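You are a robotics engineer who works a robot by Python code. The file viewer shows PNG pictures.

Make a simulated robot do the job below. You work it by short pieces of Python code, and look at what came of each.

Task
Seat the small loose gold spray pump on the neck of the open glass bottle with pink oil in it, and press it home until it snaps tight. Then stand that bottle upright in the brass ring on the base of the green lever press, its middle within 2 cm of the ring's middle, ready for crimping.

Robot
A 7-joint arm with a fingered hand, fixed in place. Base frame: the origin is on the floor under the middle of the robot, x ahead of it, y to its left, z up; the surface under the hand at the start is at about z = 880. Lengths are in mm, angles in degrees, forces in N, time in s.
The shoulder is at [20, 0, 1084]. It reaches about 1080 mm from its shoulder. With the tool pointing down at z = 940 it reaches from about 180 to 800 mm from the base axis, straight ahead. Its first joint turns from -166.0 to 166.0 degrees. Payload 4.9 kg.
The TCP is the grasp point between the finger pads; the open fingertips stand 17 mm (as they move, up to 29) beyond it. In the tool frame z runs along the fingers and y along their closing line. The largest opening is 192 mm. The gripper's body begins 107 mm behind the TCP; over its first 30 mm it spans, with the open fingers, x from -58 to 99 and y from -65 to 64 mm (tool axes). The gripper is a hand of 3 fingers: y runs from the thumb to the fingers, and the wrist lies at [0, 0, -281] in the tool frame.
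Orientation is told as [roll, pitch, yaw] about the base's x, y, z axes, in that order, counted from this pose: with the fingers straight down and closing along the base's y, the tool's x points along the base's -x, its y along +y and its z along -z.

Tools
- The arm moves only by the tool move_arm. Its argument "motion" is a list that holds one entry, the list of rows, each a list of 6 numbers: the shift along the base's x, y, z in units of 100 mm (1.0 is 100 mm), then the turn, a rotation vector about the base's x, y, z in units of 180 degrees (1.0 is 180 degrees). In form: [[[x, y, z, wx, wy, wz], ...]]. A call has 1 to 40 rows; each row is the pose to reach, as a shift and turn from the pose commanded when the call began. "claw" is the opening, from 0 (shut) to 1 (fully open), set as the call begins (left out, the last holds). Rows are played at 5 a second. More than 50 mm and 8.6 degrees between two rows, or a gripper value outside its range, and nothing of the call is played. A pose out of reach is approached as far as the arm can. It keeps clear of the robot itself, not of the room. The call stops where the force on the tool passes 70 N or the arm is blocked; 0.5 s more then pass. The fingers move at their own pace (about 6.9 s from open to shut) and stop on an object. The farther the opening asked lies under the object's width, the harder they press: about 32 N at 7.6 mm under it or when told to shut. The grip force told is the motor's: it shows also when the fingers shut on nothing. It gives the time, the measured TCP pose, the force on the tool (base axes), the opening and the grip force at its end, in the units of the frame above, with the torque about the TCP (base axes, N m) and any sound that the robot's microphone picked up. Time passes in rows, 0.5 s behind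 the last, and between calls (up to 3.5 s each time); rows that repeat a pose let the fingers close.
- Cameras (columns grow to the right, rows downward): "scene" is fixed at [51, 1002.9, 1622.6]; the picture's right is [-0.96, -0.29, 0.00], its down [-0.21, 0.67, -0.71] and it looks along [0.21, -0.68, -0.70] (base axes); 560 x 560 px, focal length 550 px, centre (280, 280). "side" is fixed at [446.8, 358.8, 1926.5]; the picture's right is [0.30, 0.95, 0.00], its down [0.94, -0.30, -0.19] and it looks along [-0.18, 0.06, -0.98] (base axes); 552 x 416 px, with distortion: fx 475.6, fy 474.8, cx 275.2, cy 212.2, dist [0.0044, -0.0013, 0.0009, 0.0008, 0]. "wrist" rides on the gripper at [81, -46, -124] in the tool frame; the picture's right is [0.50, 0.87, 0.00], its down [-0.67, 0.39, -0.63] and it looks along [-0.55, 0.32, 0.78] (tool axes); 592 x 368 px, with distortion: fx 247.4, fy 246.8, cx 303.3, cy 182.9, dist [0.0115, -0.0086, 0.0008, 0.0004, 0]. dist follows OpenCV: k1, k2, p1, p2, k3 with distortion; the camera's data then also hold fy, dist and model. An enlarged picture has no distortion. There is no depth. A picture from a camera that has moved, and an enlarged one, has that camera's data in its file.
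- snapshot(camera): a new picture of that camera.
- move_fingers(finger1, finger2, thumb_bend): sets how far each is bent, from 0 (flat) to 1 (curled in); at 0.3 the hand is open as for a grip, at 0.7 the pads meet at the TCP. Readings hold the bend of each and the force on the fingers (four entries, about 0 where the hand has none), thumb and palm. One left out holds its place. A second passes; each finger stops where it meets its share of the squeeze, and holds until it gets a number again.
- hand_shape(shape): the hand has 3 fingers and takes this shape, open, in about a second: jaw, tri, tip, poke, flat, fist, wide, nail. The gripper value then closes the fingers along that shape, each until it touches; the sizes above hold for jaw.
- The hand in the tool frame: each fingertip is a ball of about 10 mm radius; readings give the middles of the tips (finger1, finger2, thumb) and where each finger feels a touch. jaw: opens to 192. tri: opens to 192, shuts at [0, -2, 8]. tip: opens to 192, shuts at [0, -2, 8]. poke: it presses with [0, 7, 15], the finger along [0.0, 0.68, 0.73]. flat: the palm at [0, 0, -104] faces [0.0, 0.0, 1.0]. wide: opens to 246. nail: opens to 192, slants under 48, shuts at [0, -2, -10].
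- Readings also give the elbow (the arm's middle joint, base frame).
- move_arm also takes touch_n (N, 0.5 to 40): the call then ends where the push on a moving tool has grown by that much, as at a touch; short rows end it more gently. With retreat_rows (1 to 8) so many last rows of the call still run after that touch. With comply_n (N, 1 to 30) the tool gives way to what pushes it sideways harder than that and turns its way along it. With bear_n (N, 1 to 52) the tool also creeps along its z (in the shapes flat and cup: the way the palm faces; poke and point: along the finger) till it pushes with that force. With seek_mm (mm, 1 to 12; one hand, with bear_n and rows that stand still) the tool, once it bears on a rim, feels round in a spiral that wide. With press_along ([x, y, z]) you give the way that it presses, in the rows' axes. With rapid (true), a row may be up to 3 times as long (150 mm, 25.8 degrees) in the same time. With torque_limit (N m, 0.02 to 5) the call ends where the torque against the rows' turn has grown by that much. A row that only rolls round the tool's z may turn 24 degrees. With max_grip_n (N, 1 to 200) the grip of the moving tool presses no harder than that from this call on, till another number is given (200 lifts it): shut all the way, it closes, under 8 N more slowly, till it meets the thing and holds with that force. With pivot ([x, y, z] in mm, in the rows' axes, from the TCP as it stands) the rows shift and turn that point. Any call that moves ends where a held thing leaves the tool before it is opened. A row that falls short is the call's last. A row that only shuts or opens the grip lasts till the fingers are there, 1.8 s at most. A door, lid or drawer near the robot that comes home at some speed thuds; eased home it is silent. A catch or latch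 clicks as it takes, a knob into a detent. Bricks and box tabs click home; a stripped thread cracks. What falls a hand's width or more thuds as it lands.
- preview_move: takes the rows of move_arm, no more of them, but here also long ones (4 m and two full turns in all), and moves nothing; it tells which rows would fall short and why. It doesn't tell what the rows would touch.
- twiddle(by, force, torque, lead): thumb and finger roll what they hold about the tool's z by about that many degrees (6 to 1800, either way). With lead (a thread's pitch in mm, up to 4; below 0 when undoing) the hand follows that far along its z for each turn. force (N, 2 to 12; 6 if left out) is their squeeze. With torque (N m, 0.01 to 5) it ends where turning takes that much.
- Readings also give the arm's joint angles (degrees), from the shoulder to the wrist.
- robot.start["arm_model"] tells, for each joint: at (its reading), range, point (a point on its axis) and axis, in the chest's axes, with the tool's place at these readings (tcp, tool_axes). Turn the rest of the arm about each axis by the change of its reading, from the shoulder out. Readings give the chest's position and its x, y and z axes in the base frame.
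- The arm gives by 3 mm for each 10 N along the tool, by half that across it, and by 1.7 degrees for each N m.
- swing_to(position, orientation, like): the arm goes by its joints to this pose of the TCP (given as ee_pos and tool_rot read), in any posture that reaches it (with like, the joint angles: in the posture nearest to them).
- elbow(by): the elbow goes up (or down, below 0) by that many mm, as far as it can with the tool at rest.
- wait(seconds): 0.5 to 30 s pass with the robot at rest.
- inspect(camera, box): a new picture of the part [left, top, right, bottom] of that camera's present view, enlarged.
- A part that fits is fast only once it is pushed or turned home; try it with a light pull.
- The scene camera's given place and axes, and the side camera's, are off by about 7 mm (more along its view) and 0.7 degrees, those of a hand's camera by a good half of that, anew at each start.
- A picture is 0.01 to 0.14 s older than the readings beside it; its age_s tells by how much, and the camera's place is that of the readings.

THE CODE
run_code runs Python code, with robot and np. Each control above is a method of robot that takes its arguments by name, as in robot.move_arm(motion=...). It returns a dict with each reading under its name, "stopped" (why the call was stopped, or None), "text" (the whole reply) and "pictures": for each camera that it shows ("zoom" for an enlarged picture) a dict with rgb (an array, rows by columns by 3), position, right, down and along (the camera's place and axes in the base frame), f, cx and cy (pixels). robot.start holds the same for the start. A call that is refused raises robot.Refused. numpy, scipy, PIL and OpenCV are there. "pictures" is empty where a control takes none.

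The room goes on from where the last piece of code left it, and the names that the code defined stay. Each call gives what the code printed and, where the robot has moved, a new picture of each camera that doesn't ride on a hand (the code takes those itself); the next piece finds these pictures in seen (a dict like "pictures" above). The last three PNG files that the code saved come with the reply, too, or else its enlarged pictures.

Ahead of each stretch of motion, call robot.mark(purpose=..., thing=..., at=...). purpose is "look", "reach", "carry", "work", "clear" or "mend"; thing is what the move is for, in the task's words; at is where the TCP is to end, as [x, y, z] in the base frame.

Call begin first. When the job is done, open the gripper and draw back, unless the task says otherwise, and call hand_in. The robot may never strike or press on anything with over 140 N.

Request:
begin()

```text
The code runs in /workdir/runs/start0.
time_s: 0.0
ee_pos: [320.1, 353.4, 1147.7]
tool_rot: [-0.1, 0.0, 0.1]
ft_force: [-0.4, 0.5, -0.9]
ft_torque: [0.01, -0.01, -0.03]
opening: 192.1
finger_force: 0.0
shape: jaw
bend: [0.3, 0.3, 0.3]
finger forces: [0.0, 0.0, 0.0, 0.0, 0.0, 0.0]
fingertips: [[90.8, 53.1, 8.4], [-91.1, 53.0, 8.2], [0.3, -106.5, 8.6]]
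joint angles: [-58.2, -5.2, 9.2, 93.0, 0.0, 83.0, -31.8]
elbow: [36.9, 32.9, 1442.7]
chest position: [1.2, -0.8, 1083.5]
chest axes: [[1.0, 0.0002, 0.0], [-0.0002, 1.0, -0.0001], [0.0, 0.0001, 1.0]]
at 0 s; pictures: scene, side
```

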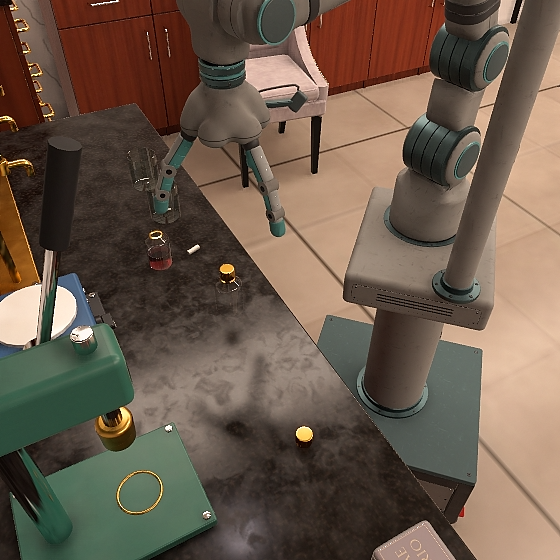

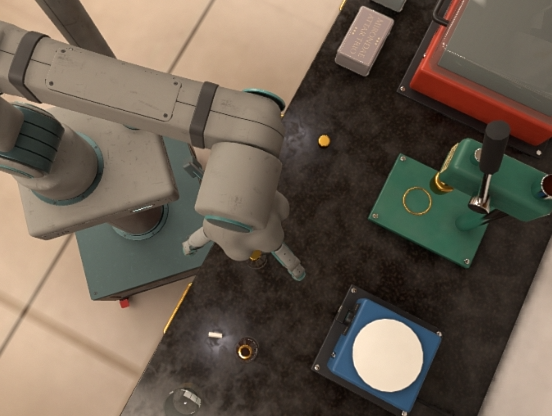

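```python
from PIL import Image
import json
print({k:v for k,v in robot.start.items() if k not in ('pictures','text')})
print(robot.start['pictures'].keys())
def sv(p,name,scale=1):
    im=Image.fromarray(np.asarray(p['rgb']).astype(np.uint8))
    if scale!=1: im=im.resize((int(im.width*scale),int(im.height*scale)),Image.LANCZOS)
    im.save(name)
def info(p): return {k:(v if k!='rgb' else v.shape) for k,v in p.items()}
z1=robot.inspect(camera='scene',box=[130,210,260,320])['pictures']['zoom']; sv(z1,'a.png'); print(info(z1))
z2=robot.inspect(camera='side',box=[190,305,280,385])['pictures']['zoom']; sv(z2,'b.png'); print(info(z2))
w=robot.snapshot(camera='wrist')['pictures']['wrist']; sv(w,'c.png',2); print(info(w))
```

```text
{'stopped': None, 'time_s': 0.0, 'ee_pos': [320.1, 353.4, 1147.7], 'tool_rot': [-0.1, 0.0, 0.1], 'ft_force': [-0.4, 0.5, -0.9], 'ft_torque': [0.01, -0.01, -0.03], 'opening': 192.1, 'finger_force': 0.0, 'shape': 'jaw', 'bend': [0.3, 0.3, 0.3], 'finger forces': [0.0, 0.0, 0.0, 0.0, 0.0, 0.0], 'fingertips': [[90.8, 53.1, 8.4], [-91.1, 53.0, 8.2], [0.3, -106.5, 8.6]], 'joint angles': [-58.2, -5.2, 9.2, 93.0, 0.0, 83.0, -31.8], 'elbow': [36.9, 32.9, 1442.7], 'chest position': [1.2, -0.8, 1083.5], 'chest axes': [[1.0, 0.0002, 0.0], [-0.0002, 1.0, -0.0001], [0.0, 0.0001, 1.0]], 'arm_model': {'at': [-58.19, -5.17, 9.22, 92.96, -0.01, 82.99, -31.82], 'range': [[-164.0, 164.0], [-84.0, 118.0], [-26.0, 95.0], [2.0, 147.0], [-164.0, 164.0], [-115.0, 115.0], [-172.0, 172.0]], 'point': [[20.0, -0.1, -173.2], [20.0, -0.1, 0.2], [11.4, -14.0, 180.4], [38.9, 30.5, 358.0], [112.0, 148.3, 380.9], [319.9, 353.9, 345.9], [319.9, 353.9, 275.9]], 'axis': [[0.0, 0.0001, -1.0], [-0.8498, 0.5271, 0.0], [-0.8498, 0.5271, 0.0], [-0.8498, 0.5271, 0.0], [0.5232, 0.8434, -0.122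], [-0.8498, 0.5271, -0.0001], [0.0001, 0.0, -1.0]], 'slides': [False, False, False, False, False, False, False], 'tcp': [319.9, 353.9, 64.7], 'tool_axes': [[-1.0, -0.0002, -0.0001], [-0.0002, 1.0, 0.0], [0.0001, 0.0, -1.0]]}}
dict_keys(['scene', 'wrist', 'side'])
{'position': array([  51. , 1002.9, 1622.6]), 'right': array([-0.9558, -0.294 ,  0.    ]), 'down': array([-0.2062,  0.6704, -0.7128]), 'along': array([ 0.2096, -0.6813, -0.7014]), 'f': 2368.2, 'cx': 646.2, 'cy': 344.6, 'age_s': 0.068, 'rgb': (560, 560, 3)}
{'position': array([ 446.8,  358.8, 1926.5]), 'right': array([0.3028, 0.953 , 0.    ]), 'down': array([ 0.9351, -0.2971, -0.1932]), 'along': array([-0.1841,  0.0585, -0.9812]), 'f': 2480.2, 'cx': 485.5, 'cy': -484.4, 'age_s': 0.092, 'rgb': (417, 552, 3)}
{'position': array([ 239.2,  307.1, 1272. ]), 'right': array([-5.004e-01,  8.657e-01,  2.000e-04]), 'down': array([0.6725, 0.3886, 0.6299]), 'along': array([ 0.5453,  0.3154, -0.7766]), 'f': 247.4, 'cx': 303.3, 'cy': 182.9, 'fy': 246.8, 'dist': array([ 0.0115, -0.0086,  0.0008,  0.0004,  0.    ]), 'model': 'radial', 'age_s': 0.094, 'rgb': (368, 592, 3)}
at 0 s; pictures: a.png, b.png, c.png
```

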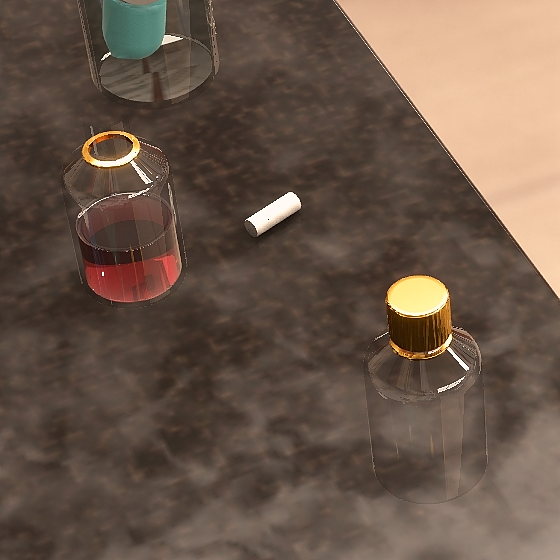

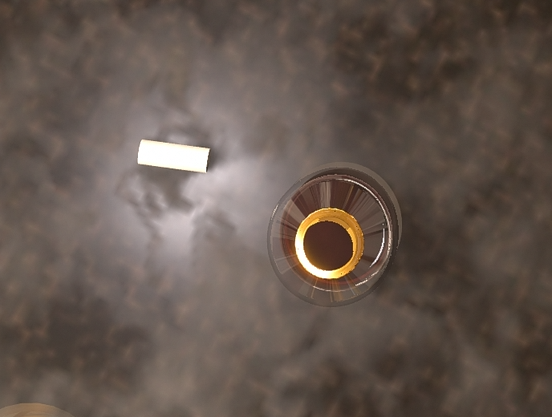

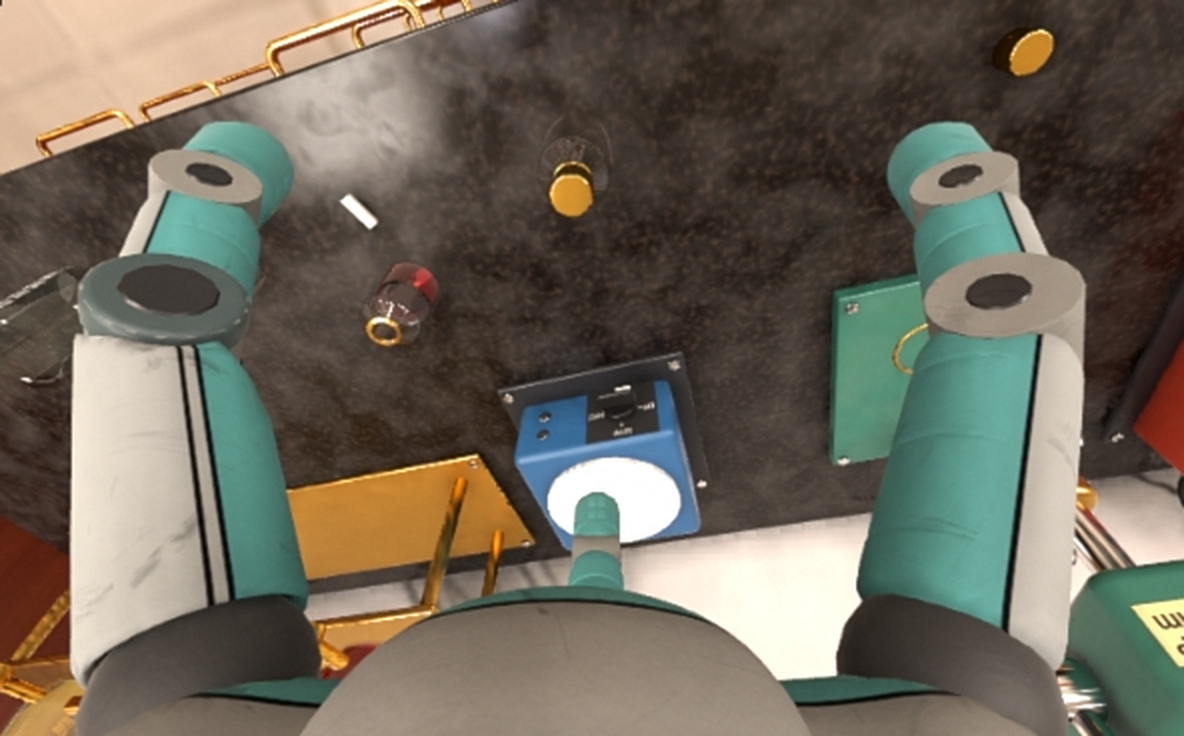

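```python
Z={}
def zoom(cam,box,name,scale=1):
    p=robot.inspect(camera=cam,box=box)['pictures']['zoom']; Z[name]=p; sv(p,name+'.png',scale); print(name,info(p)); return p
zoom('scene',[274,405,334,465],'pump_scene')
zoom('side',[294,118,354,163],'pump_side')
zoom('wrist',[482,2,547,52],'pump_wrist');
```

```text
pump_scene {'position': array([  51. , 1002.9, 1622.6]), 'right': array([-0.9558, -0.294 ,  0.    ]), 'down': array([-0.2062,  0.6704, -0.7128]), 'along': array([ 0.2096, -0.6813, -0.7014]), 'f': 5131.1, 'cx': 56.0, 'cy': -1166.7, 'age_s': 0.068, 'rgb': (560, 560, 3)}
pump_side {'position': array([ 446.8,  358.8, 1926.5]), 'right': array([0.3028, 0.953 , 0.    ]), 'down': array([ 0.9351, -0.2971, -0.1932]), 'along': array([-0.1841,  0.0585, -0.9812]), 'f': 4375.4, 'cx': -172.8, 'cy': 869.1, 'age_s': 0.092, 'rgb': (417, 552, 3)}
pump_wrist {'position': array([ 239.2,  307.1, 1272. ]), 'right': array([-5.004e-01,  8.657e-01,  2.000e-04]), 'down': array([0.6725, 0.3886, 0.6299]), 'along': array([ 0.5453,  0.3154, -0.7766]), 'f': 1802.4, 'cx': -1242.2, 'cy': 1327.2, 'age_s': 0.094, 'rgb': (373, 592, 3)}
at 0 s; pictures: pump_scene.png, pump_side.png, pump_wrist.png
```

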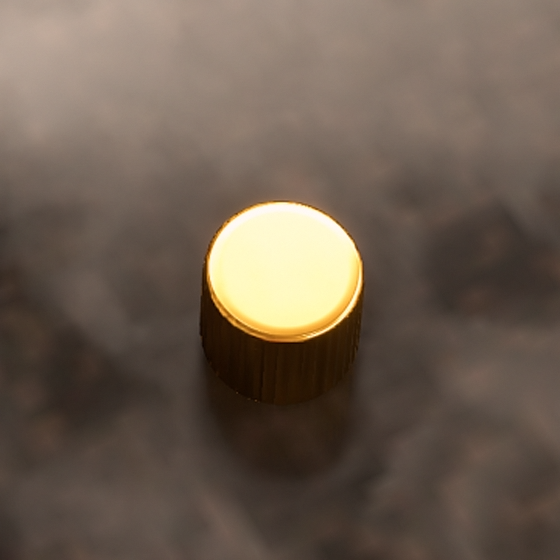

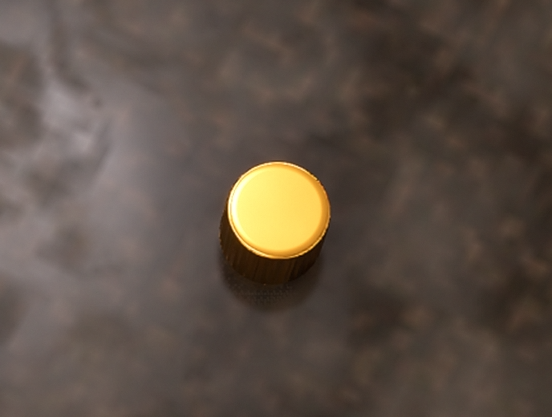

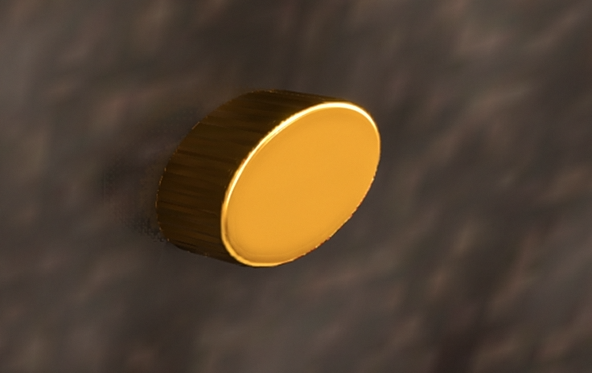

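```python
zoom('scene',[0,300,260,560],'press_scene')
zoom('side',[360,115,552,275],'press_side')
zoom('wrist',[170,120,240,180],'bot_wrist');
```

```text
press_scene {'position': array([  51. , 1002.9, 1622.6]), 'right': array([-0.9558, -0.294 ,  0.    ]), 'down': array([-0.2062,  0.6704, -0.7128]), 'along': array([ 0.2096, -0.6813, -0.7014]), 'f': 1184.1, 'cx': 603.1, 'cy': -43.1, 'age_s': 0.068, 'rgb': (560, 560, 3)}
press_side {'position': array([ 446.8,  358.8, 1926.5]), 'right': array([0.3028, 0.953 , 0.    ]), 'down': array([ 0.9351, -0.2971, -0.1932]), 'along': array([-0.1841,  0.0585, -0.9812]), 'f': 1238.2, 'cx': -182.2, 'cy': 253.4, 'age_s': 0.092, 'rgb': (417, 552, 3)}
bot_wrist {'position': array([ 239.2,  307.1, 1272. ]), 'right': array([-5.004e-01,  8.657e-01,  2.000e-04]), 'down': array([0.6725, 0.3886, 0.6299]), 'along': array([ 0.5453,  0.3154, -0.7766]), 'f': 1535.9, 'cx': 905.4, 'cy': 391.3, 'age_s': 0.094, 'rgb': (373, 592, 3)}
at 0 s; pictures: press_scene.png, press_side.png, bot_wrist.png
```

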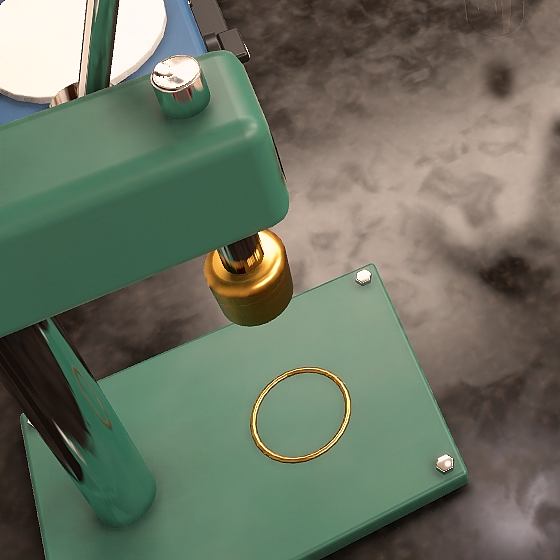

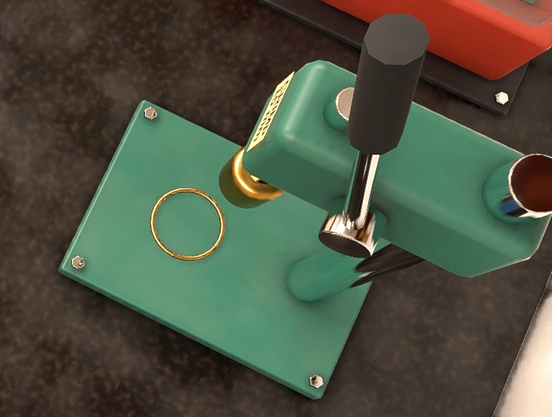

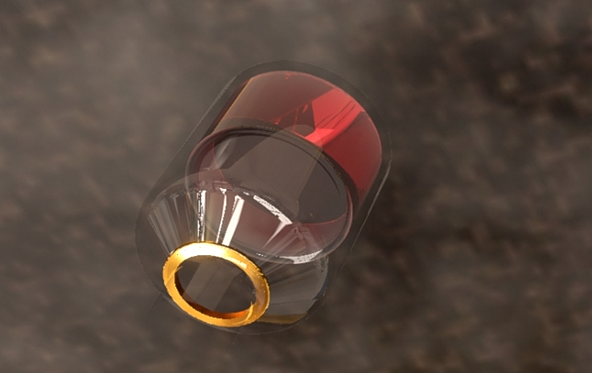

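```python
zoom('scene',[130,222,190,282],'bot_scene')
zoom('side',[217,327,277,372],'bot_side')
zoom('scene',[90,400,190,525],'ring_scene');
```

```text
bot_scene {'position': array([  51. , 1002.9, 1622.6]), 'right': array([-0.9558, -0.294 ,  0.    ]), 'down': array([-0.2062,  0.6704, -0.7128]), 'along': array([ 0.2096, -0.6813, -0.7014]), 'f': 5131.1, 'cx': 1400.0, 'cy': 541.3, 'age_s': 0.068, 'rgb': (560, 560, 3)}
bot_side {'position': array([ 446.8,  358.8, 1926.5]), 'right': array([0.3028, 0.953 , 0.    ]), 'down': array([ 0.9351, -0.2971, -0.1932]), 'along': array([-0.1841,  0.0585, -0.9812]), 'f': 4375.4, 'cx': 535.3, 'cy': -1055.4, 'age_s': 0.092, 'rgb': (417, 552, 3)}
ring_scene {'position': array([  51. , 1002.9, 1622.6]), 'right': array([-0.9558, -0.294 ,  0.    ]), 'down': array([-0.2062,  0.6704, -0.7128]), 'along': array([ 0.2096, -0.6813, -0.7014]), 'f': 2463.0, 'cx': 907.2, 'cy': -537.6, 'age_s': 0.068, 'rgb': (560, 560, 3)}
at 0 s; pictures: bot_scene.png, bot_side.png, ring_scene.png
```

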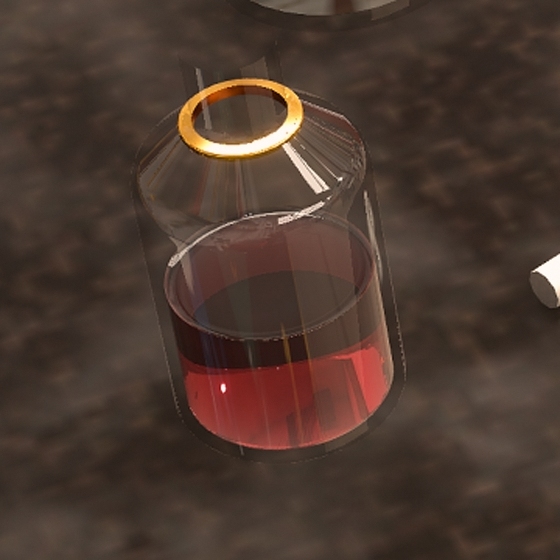

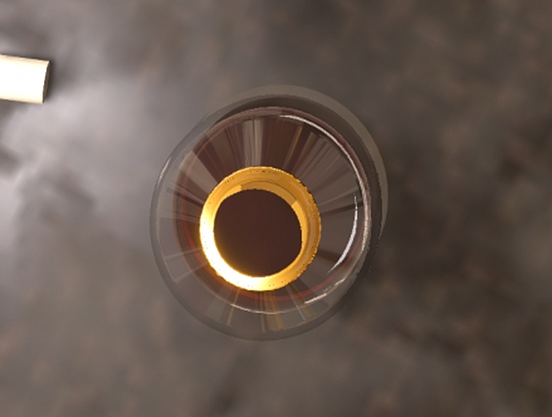

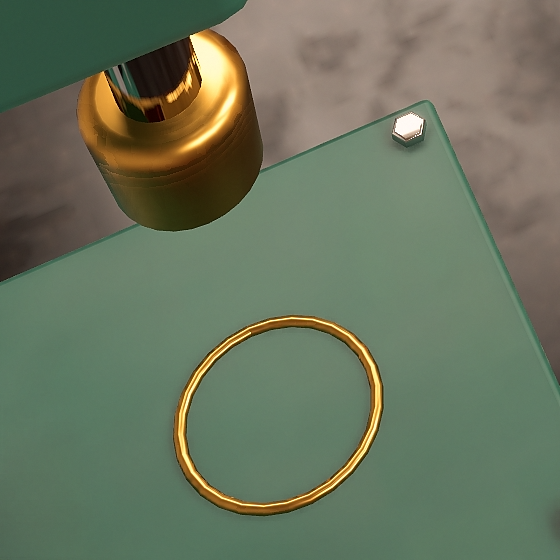

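```python
zoom('side',[385,160,475,228],'ring_side')
zoom('wrist',[405,130,485,240],'ring_wrist')
zoom('wrist',[250,50,330,115],'cap_wrist');
```

```text
ring_side {'position': array([ 446.8,  358.8, 1926.5]), 'right': array([0.3028, 0.953 , 0.    ]), 'down': array([ 0.9351, -0.2971, -0.1932]), 'along': array([-0.1841,  0.0585, -0.9812]), 'f': 2913.0, 'cx': -671.0, 'cy': 320.2, 'age_s': 0.092, 'rgb': (417, 552, 3)}
ring_wrist {'position': array([ 239.2,  307.1, 1272. ]), 'right': array([-5.004e-01,  8.657e-01,  2.000e-04]), 'down': array([0.6725, 0.3886, 0.6299]), 'along': array([ 0.5453,  0.3154, -0.7766]), 'f': 839.4, 'cx': -183.0, 'cy': 179.7, 'age_s': 0.094, 'rgb': (373, 592, 3)}
cap_wrist {'position': array([ 239.2,  307.1, 1272. ]), 'right': array([-5.004e-01,  8.657e-01,  2.000e-04]), 'down': array([0.6725, 0.3886, 0.6299]), 'along': array([ 0.5453,  0.3154, -0.7766]), 'f': 1421.0, 'cx': 372.2, 'cy': 764.2, 'age_s': 0.094, 'rgb': (373, 592, 3)}
at 0 s; pictures: ring_side.png, ring_wrist.png, cap_wrist.png
```

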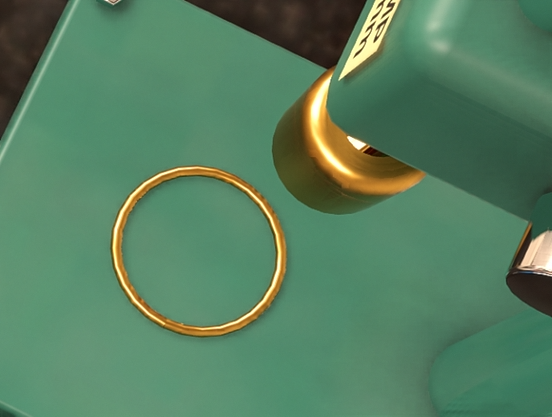

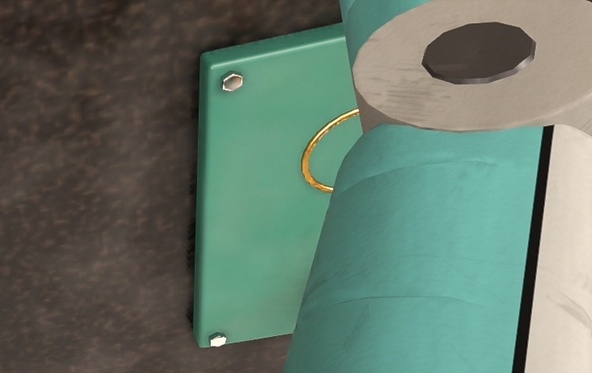

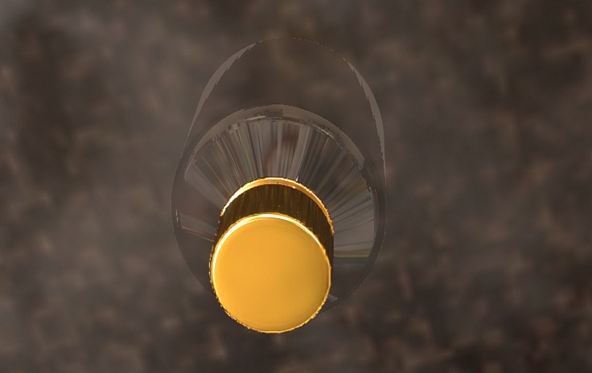

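```python
Z['a']=z1;Z['b']=z2; W0=w
def ray(p,u,v):
    if 'dist' in p and p.get('dist') is not None:
        import cv2
        K=np.array([[p['f'],0,p['cx']],[0,p.get('fy',p['f']),p['cy']],[0,0,1]])
        x,y=cv2.undistortPoints(np.array([[[u,v]]],float),K,np.array(p['dist'],float))[0,0]
    else:
        x=(u-p['cx'])/p['f']; y=(v-p['cy'])/p['f']
    d=np.array(p['along'])+x*np.array(p['right'])+y*np.array(p['down'])
    return np.array(p['position'],float),d/np.linalg.norm(d)
def tri(obs):
    A=np.zeros((3,3));b=np.zeros(3);R=[]
    for n,u,v in obs:
        o,d=ray(Z[n] if isinstance(n,str) else n,u,v);M=np.eye(3)-np.outer(d,d);A+=M;b+=M@o;R.append((o,d,M))
    X=np.linalg.solve(A,b)
    return X.round(1),[(-M@(X-o)).round(1) for o,d,M in R]
def onz(n,u,v,z):
    o,d=ray(Z[n] if isinstance(n,str) else n,u,v);return (o+d*(z-o[2])/d[2]).round(1)
def proj(p,X):
    p=Z[p] if isinstance(p,str) else p
    d=np.array(X,float)-p['position'];zz=d@p['along']
    return np.stack([p['cx']+p['f']*(d@p['right'])/zz,p['cy']+p.get('fy',p['f'])*(d@p['down'])/zz],-1)
print('pump top',tri([('pump_scene',285,271),('pump_side',279,210),('pump_wrist',301,184)]))
print('collar',tri([('bot_scene',241,117),('bot_side',260,229),('bot_wrist',216,285)]))
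print('ring',tri([('ring_scene',279,415),('ring_side',199,251)]))
print('captop',tri([('a',417,297),('cap_wrist',271,273)]))
print('bolt1',tri([('ring_scene',408,126),('press_side',78,262),('ring_wrist',232,82)]))
print('bolt2',tri([('press_scene',445,462),('press_side',151,113)]))
print('bolt3',tri([('press_side',317,381),('ring_wrist',218,341)]))
print('white',tri([('a',273,214),('b',173,156),(W0,179,105.5)]))
print('ramtop',tri([('press_scene',176,73),('press_side',352,103)]))
```

```text
pump top (array([133.6, 581.2, 878.8]), [array([ 7.6,  3.1, -0.8]), array([-9.2, -1.1,  2.6]), array([ 1.6, -2. , -1.8])])
collar (array([524. , 274.2, 936.6]), [array([ 3.3,  7.3, -5.4]), array([-9.1, -0. , -0.6]), array([ 5.8, -7.3,  6. ])])
ring (array([328.2, 736.8, 883.2]), [array([5.3, 3.7, 0.7]), array([-5.3, -3.7, -0.7])])
captop (array([353.2, 346.3, 945.6]), [array([-0.4, -0. , -0.1]), array([0.4, 0. , 0.1])])
bolt1 (array([335.4, 632.7, 880.1]), [array([4.6, 3.6, 0. ]), array([-9.9, -0.8,  0.9]), array([ 5.3, -2.8, -1. ])])
bolt2 (array([227. , 739.5, 889.4]), [array([5.8, 3.7, 0.1]), array([-5.8, -3.7, -0.1])])
bolt3 (array([487.7, 780.1, 891.2]), [array([-5.5,  4.2,  1.6]), array([ 5.5, -4.2, -1.6])])
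white (array([477.5, 215.2, 859.9]), [array([ 4.7,  8. , -5.5]), array([-10.8,   0.5,  -0.3]), array([ 6.1, -8.5,  5.8])])
ramtop (array([ 326.5,  734.8, 1219.5]), [array([3.1, 2.3, 0.7]), array([-3.1, -2.3, -0.7])])
at 0 s; pictures: none, as the robot has not moved
```

```python
from scipy.spatial.transform import Rotation as Rot
R0=np.diag([-1.,1,-1])
def Rtool(rpy): return Rot.from_euler('xyz',rpy,degrees=True).as_matrix()@R0
st=robot.start
tips0=np.array(st['ee_pos'])+np.array(st['fingertips'])@Rtool(st['tool_rot']).T
print(tips0)
from PIL import ImageDraw
def draw(n,pts=(),lines=(),out=None,scale=1,r=3,gamma=1):
    p=Z[n] if isinstance(n,str) else n
    a=np.asarray(p['rgb']).astype(float)
    a=255*(a/255)**gamma
    im=Image.fromarray(a.astype(np.uint8))
    im=im.resize((int(im.width*scale),int(im.height*scale)),Image.LANCZOS)
    d=ImageDraw.Draw(im)
    for X in pts:
        u,v=(proj(p,X)+.5)*scale-.5; d.ellipse([u-r,v-r,u+r,v+r],outline=(255,0,0))
    for L in lines:
        uv=(proj(p,np.array(L))+.5)*scale-.5; d.line([tuple(q) for q in uv],fill=(0,255,255))
    im.save(out or (n+'_d.png'))
def ball(p,X,r=10):
    p=Z[p] if isinstance(p,str) else p
    d=np.array(X)-p['position'];d/=np.linalg.norm(d);a=np.cross(d,[0.3,.5,.1]);a/=np.linalg.norm(a);b=np.cross(d,a)
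    t=np.linspace(0,2*np.pi,50);return np.array(X)+r*(np.outer(np.cos(t),a)+np.outer(np.sin(t),b))
def circ(X,r):
    t=np.linspace(0,2*np.pi,61);return np.array(X)+r*np.stack([np.cos(t),np.sin(t),0*t],1)
zoom('scene',[140,100,300,260],'h_scene');zoom('side',[170,190,320,300],'h_side')
for n in ['h_scene','h_side']: draw(n,tips0,[ball(n,t) for t in tips0],scale=2)
Z['W0']=W0
draw('W0',tips0,[ball('W0',t) for t in tips0],scale=2)
```

```text
[[ 229.20748709  406.3267017  1139.20733586]
 [ 411.10738396  406.5445263  1139.40751009]
 [ 319.98590384  246.88479102 1139.28589057]]
h_scene {'position': array([  51. , 1002.9, 1622.6]), 'right': array([-0.9558, -0.294 ,  0.    ]), 'down': array([-0.2062,  0.6704, -0.7128]), 'along': array([ 0.2096, -0.6813, -0.7014]), 'f': 1924.2, 'cx': 490.0, 'cy': 630.0, 'age_s': 0.068, 'rgb': (560, 560, 3)}
h_side {'position': array([ 446.8,  358.8, 1926.5]), 'right': array([0.3028, 0.953 , 0.    ]), 'down': array([ 0.9351, -0.2971, -0.1932]), 'along': array([-0.1841,  0.0585, -0.9812]), 'f': 1750.2, 'cx': 387.2, 'cy': 87.8, 'age_s': 0.092, 'rgb': (417, 552, 3)}
at 0 s; pictures: h_scene_d.png, h_side_d.png, W0_d.png
```

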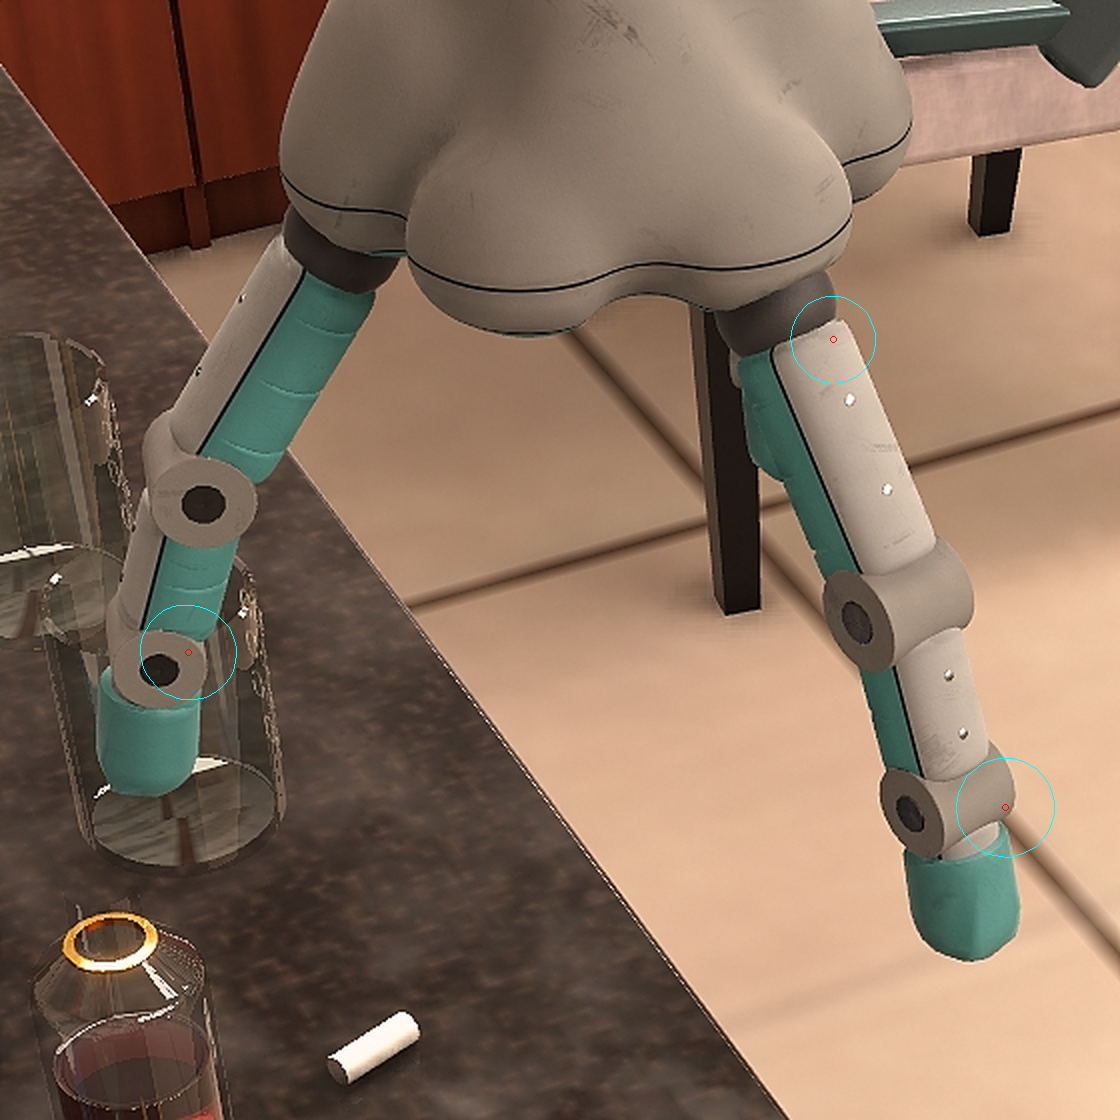

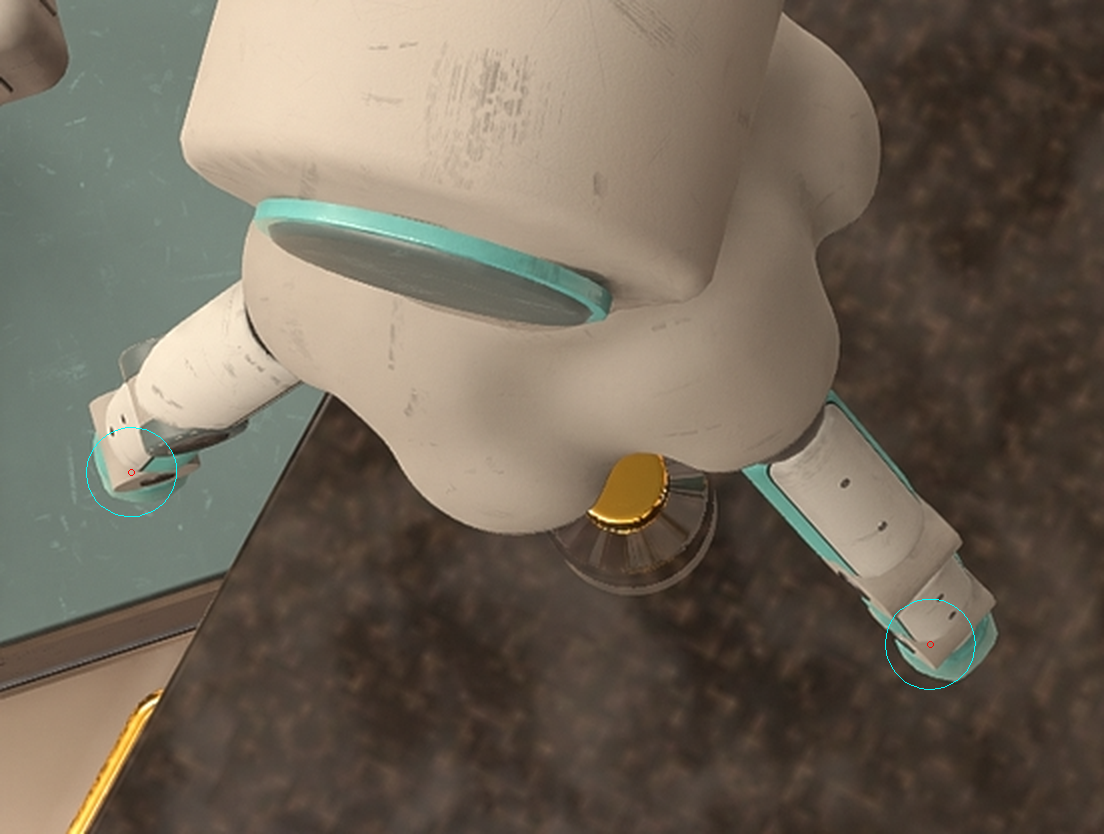

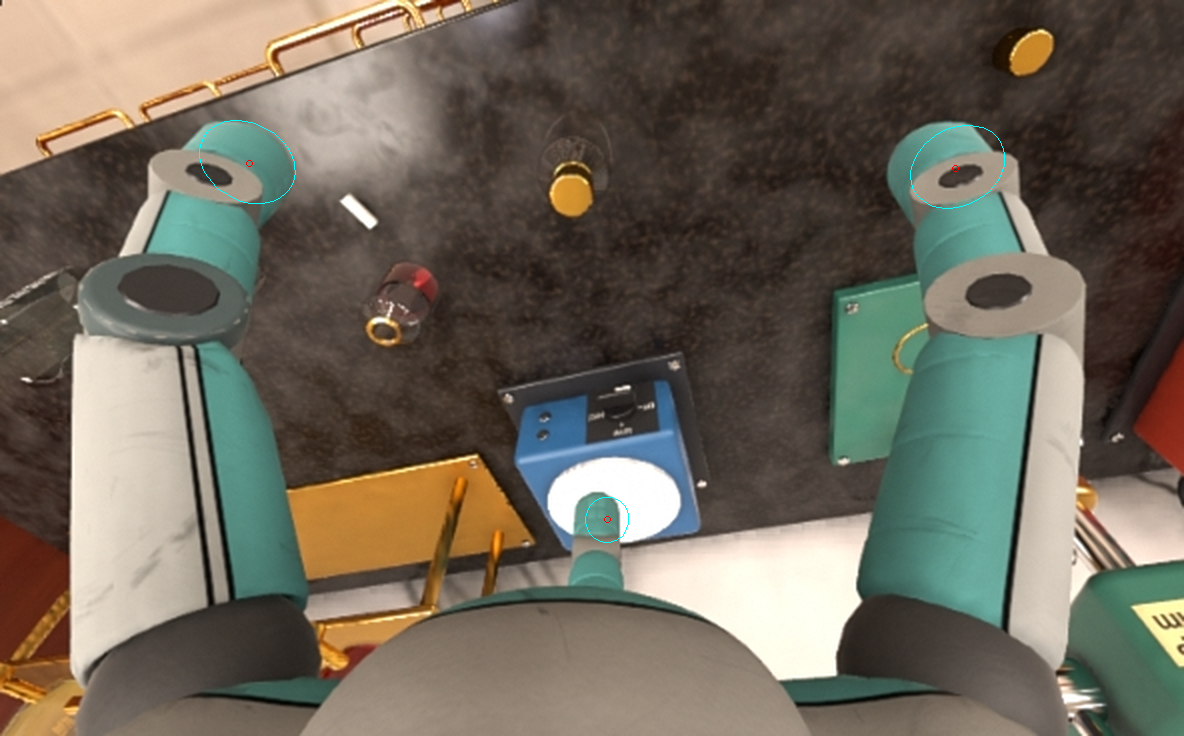

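```python
from scipy.optimize import least_squares
def camof(p):
    if np.linalg.norm(p['position']-np.array([51,1002.9,1622.6]))<1: return 0
    if np.linalg.norm(p['position']-np.array([446.8,358.8,1926.5]))<1: return 1
    return 2
CAL=np.zeros((3,6))
def cor(p,cal=None):
    p=Z[p] if isinstance(p,str) else p
    c=(CAL if cal is None else cal)[camof(p)]
    M=np.stack([p['right'],p['down'],p['along']],1)
    q=dict(p);q['position']=p['position']+M@c[:3]
    M2=M@Rot.from_rotvec(np.radians(c[3:])).as_matrix()
    q['right'],q['down'],q['along']=M2.T
    return q
def und(n,u,v):
    p=Z[n];o,d=ray(p,u,v);return proj(p,o+100*d)
OBS={
'pump':[('pump_scene',285,271),('pump_side',279,210),('pump_wrist',301,184)],
'collar':[('bot_scene',241,117),('bot_side',260,229),('bot_wrist',216,285)],
'ring':[('ring_scene',279,415),('ring_side',199,251)],
'captop':[('a',417,297),('cap_wrist',271,273),('h_side',312,245.5)],
'bolt1':[('ring_scene',408,126),('press_side',78,262),('ring_wrist',232,82)],
'bolt2':[('press_scene',445,462),('press_side',151,113)],
'bolt3':[('press_side',317,381),('ring_wrist',218,341)],
'white':[('a',273,214),('b',173,156),('W0',179,105.5)],
}
KNOWN=[(tips0[0],'h_scene',482,454,2),(tips0[1],'h_scene',74,374,2),(tips0[2],'h_scene',395,219,3),
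(tips0[1],'h_side',474,316,2),(tips0[2],'h_side',70,229,2),
(tips0[2],'W0',120.5,82.5,1.5),(tips0[0],'W0',470,84,1.5),(tips0[1],'W0',298.5,257.5,1.5)]
def bundle(verbose=True):
    global CAL,PT
    names=list(OBS);X0=np.array([tri([(cor(n),u,v) for n,u,v in OBS[k]])[0] for k in names])
    U={k:[und(*o[:3]) for o in OBS[k]] for k in names};UK=[und(n,u,v) for X,n,u,v,s in KNOWN]
    sig=np.array([[5,5,8,.6,.6,.6],[5,5,8,.6,.6,.6],[2.5,2.5,4,.35,.35,.35]])
    def res(x):
        cal=x[:18].reshape(3,6);P=x[18:].reshape(-1,3);r=list((cal/sig).ravel());C={}
        for k,X in zip(names,P):
            for o,uv in zip(OBS[k],U[k]):
                q=C.get(o[0]) or C.setdefault(o[0],cor(o[0],cal));dep=(X-q['position'])@q['along']
                r+=list((proj(q,X)-uv)*dep/q['f']/0.6)
        for (X,n,u,v,s),uv in zip(KNOWN,UK):
            q=cor(n,cal);dep=(X-q['position'])@q['along'];r+=list((proj(q,X)-uv)*dep/q['f']/s)
        return np.array(r)
    s=least_squares(res,np.r_[CAL.ravel(),X0.ravel()])
    CAL=s.x[:18].reshape(3,6);PT=dict(zip(names,s.x[18:].reshape(-1,3)))
    sd=np.sqrt(np.diag(np.linalg.inv(s.jac.T@s.jac)))[18:].reshape(-1,3)
    print(CAL.round(2),'cost',s.cost)
    for k,e in zip(names,sd): print(k,PT[k].round(1),e.round(1))
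    if verbose: print(s.fun[18:].round(1))
bundle()
```

```text
[[ 0.88 -3.64  0.64  1.14  0.55 -0.24]
 [-2.51 -3.58  6.59 -0.49 -0.05  0.13]
 [ 1.4   1.06 -2.67  0.05  0.45  0.12]] cost 13.634144157279291
pump [135.7 570.3 898.8] [1.6 1.9 2.4]
collar [515.2 272.  957.2] [1.7 1.3 2.3]
ring [328.7 721.5 894.2] [1.9 2.4 2.7]
captop [340.9 345.4 977.9] [1.  1.  1.9]
bolt1 [332.2 620.7 898.8] [1.6 1.9 2.4]
bolt2 [228.6 724.5 899.4] [1.9 2.4 2.8]
bolt3 [485.4 774.  898.8] [2.3 3.  3.5]
white [469.  215.3 885.4] [1.7 1.6 3. ]
[ 0.3  0.  -0.1  0.1  0.   0.2  0.3  0.   0.5  0.1 -0.3 -0.   0.  -0.
  0.   0.  -1.5  0.9 -0.9  0.8 -1.4 -2.   0.4 -0.1  0.3  0.9  0.6 -0.3
 -0.1  0.  -0.1 -0.1 -0.   0.1  0.1 -0.   0.4 -0.5  0.7  0.6  0.2 -0.6
  0.1 -0.6  0.2 -0.6  0.5 -0.4 -0.2  0.1  0.1  0.4  0.5 -0.4 -0.3 -0.
  1.   0.2]
at 0 s; pictures: none, as the robot has not moved
```

```python
def cdraw(n,pts=(),lines=(),scale=1,gamma=1):
    draw(cor(n),pts,lines,out='t.png',scale=scale,gamma=gamma);return Image.open('t.png').copy()
def tile(ims,name,cols=2):
    w=max(i.width for i in ims);h=max(i.height for i in ims);rows=-(-len(ims)//cols)
    T=Image.new('RGB',(w*cols,h*rows))
    for k,i in enumerate(ims):T.paste(i,(k%cols*w,k//cols*h))
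    import os
    if os.path.exists('t.png'): os.remove('t.png')
    T.save(name)
B=PT['collar'];P=PT['pump'];RG=PT['ring']
def at(X,z): return np.array([X[0],X[1],z])
L=[circ(B,13),circ(at(B,880),24.5),circ(at(B,940),24.5),circ(at(B,970),10)]
tile([cdraw(n,[],L,1.4,.6) for n in ['bot_scene','bot_side','bot_wrist']]+[cdraw('a',[],[circ(PT['captop'],13),circ(at(PT['captop'],957),13),circ(at(PT['captop'],880),24.5),circ(at(PT['captop'],940),24.5)],1.4,.6)],'m1.png')
L=[circ(P,13),circ(at(P,880),13)]
L2=[circ(RG,33),circ(at(RG,1075),22),circ(at(RG,1105),22),circ(at(RG,1235),11)]
tile([cdraw(n,[],L,1.4,.6) for n in ['pump_scene','pump_side','pump_wrist']],'m2.png')
tile([cdraw(n,[],L2,1.4) for n in ['press_scene','press_side','ring_scene','ring_side']],'m3.png')
```

```text
at 0 s; pictures: m1.png, m2.png, m3.png
```

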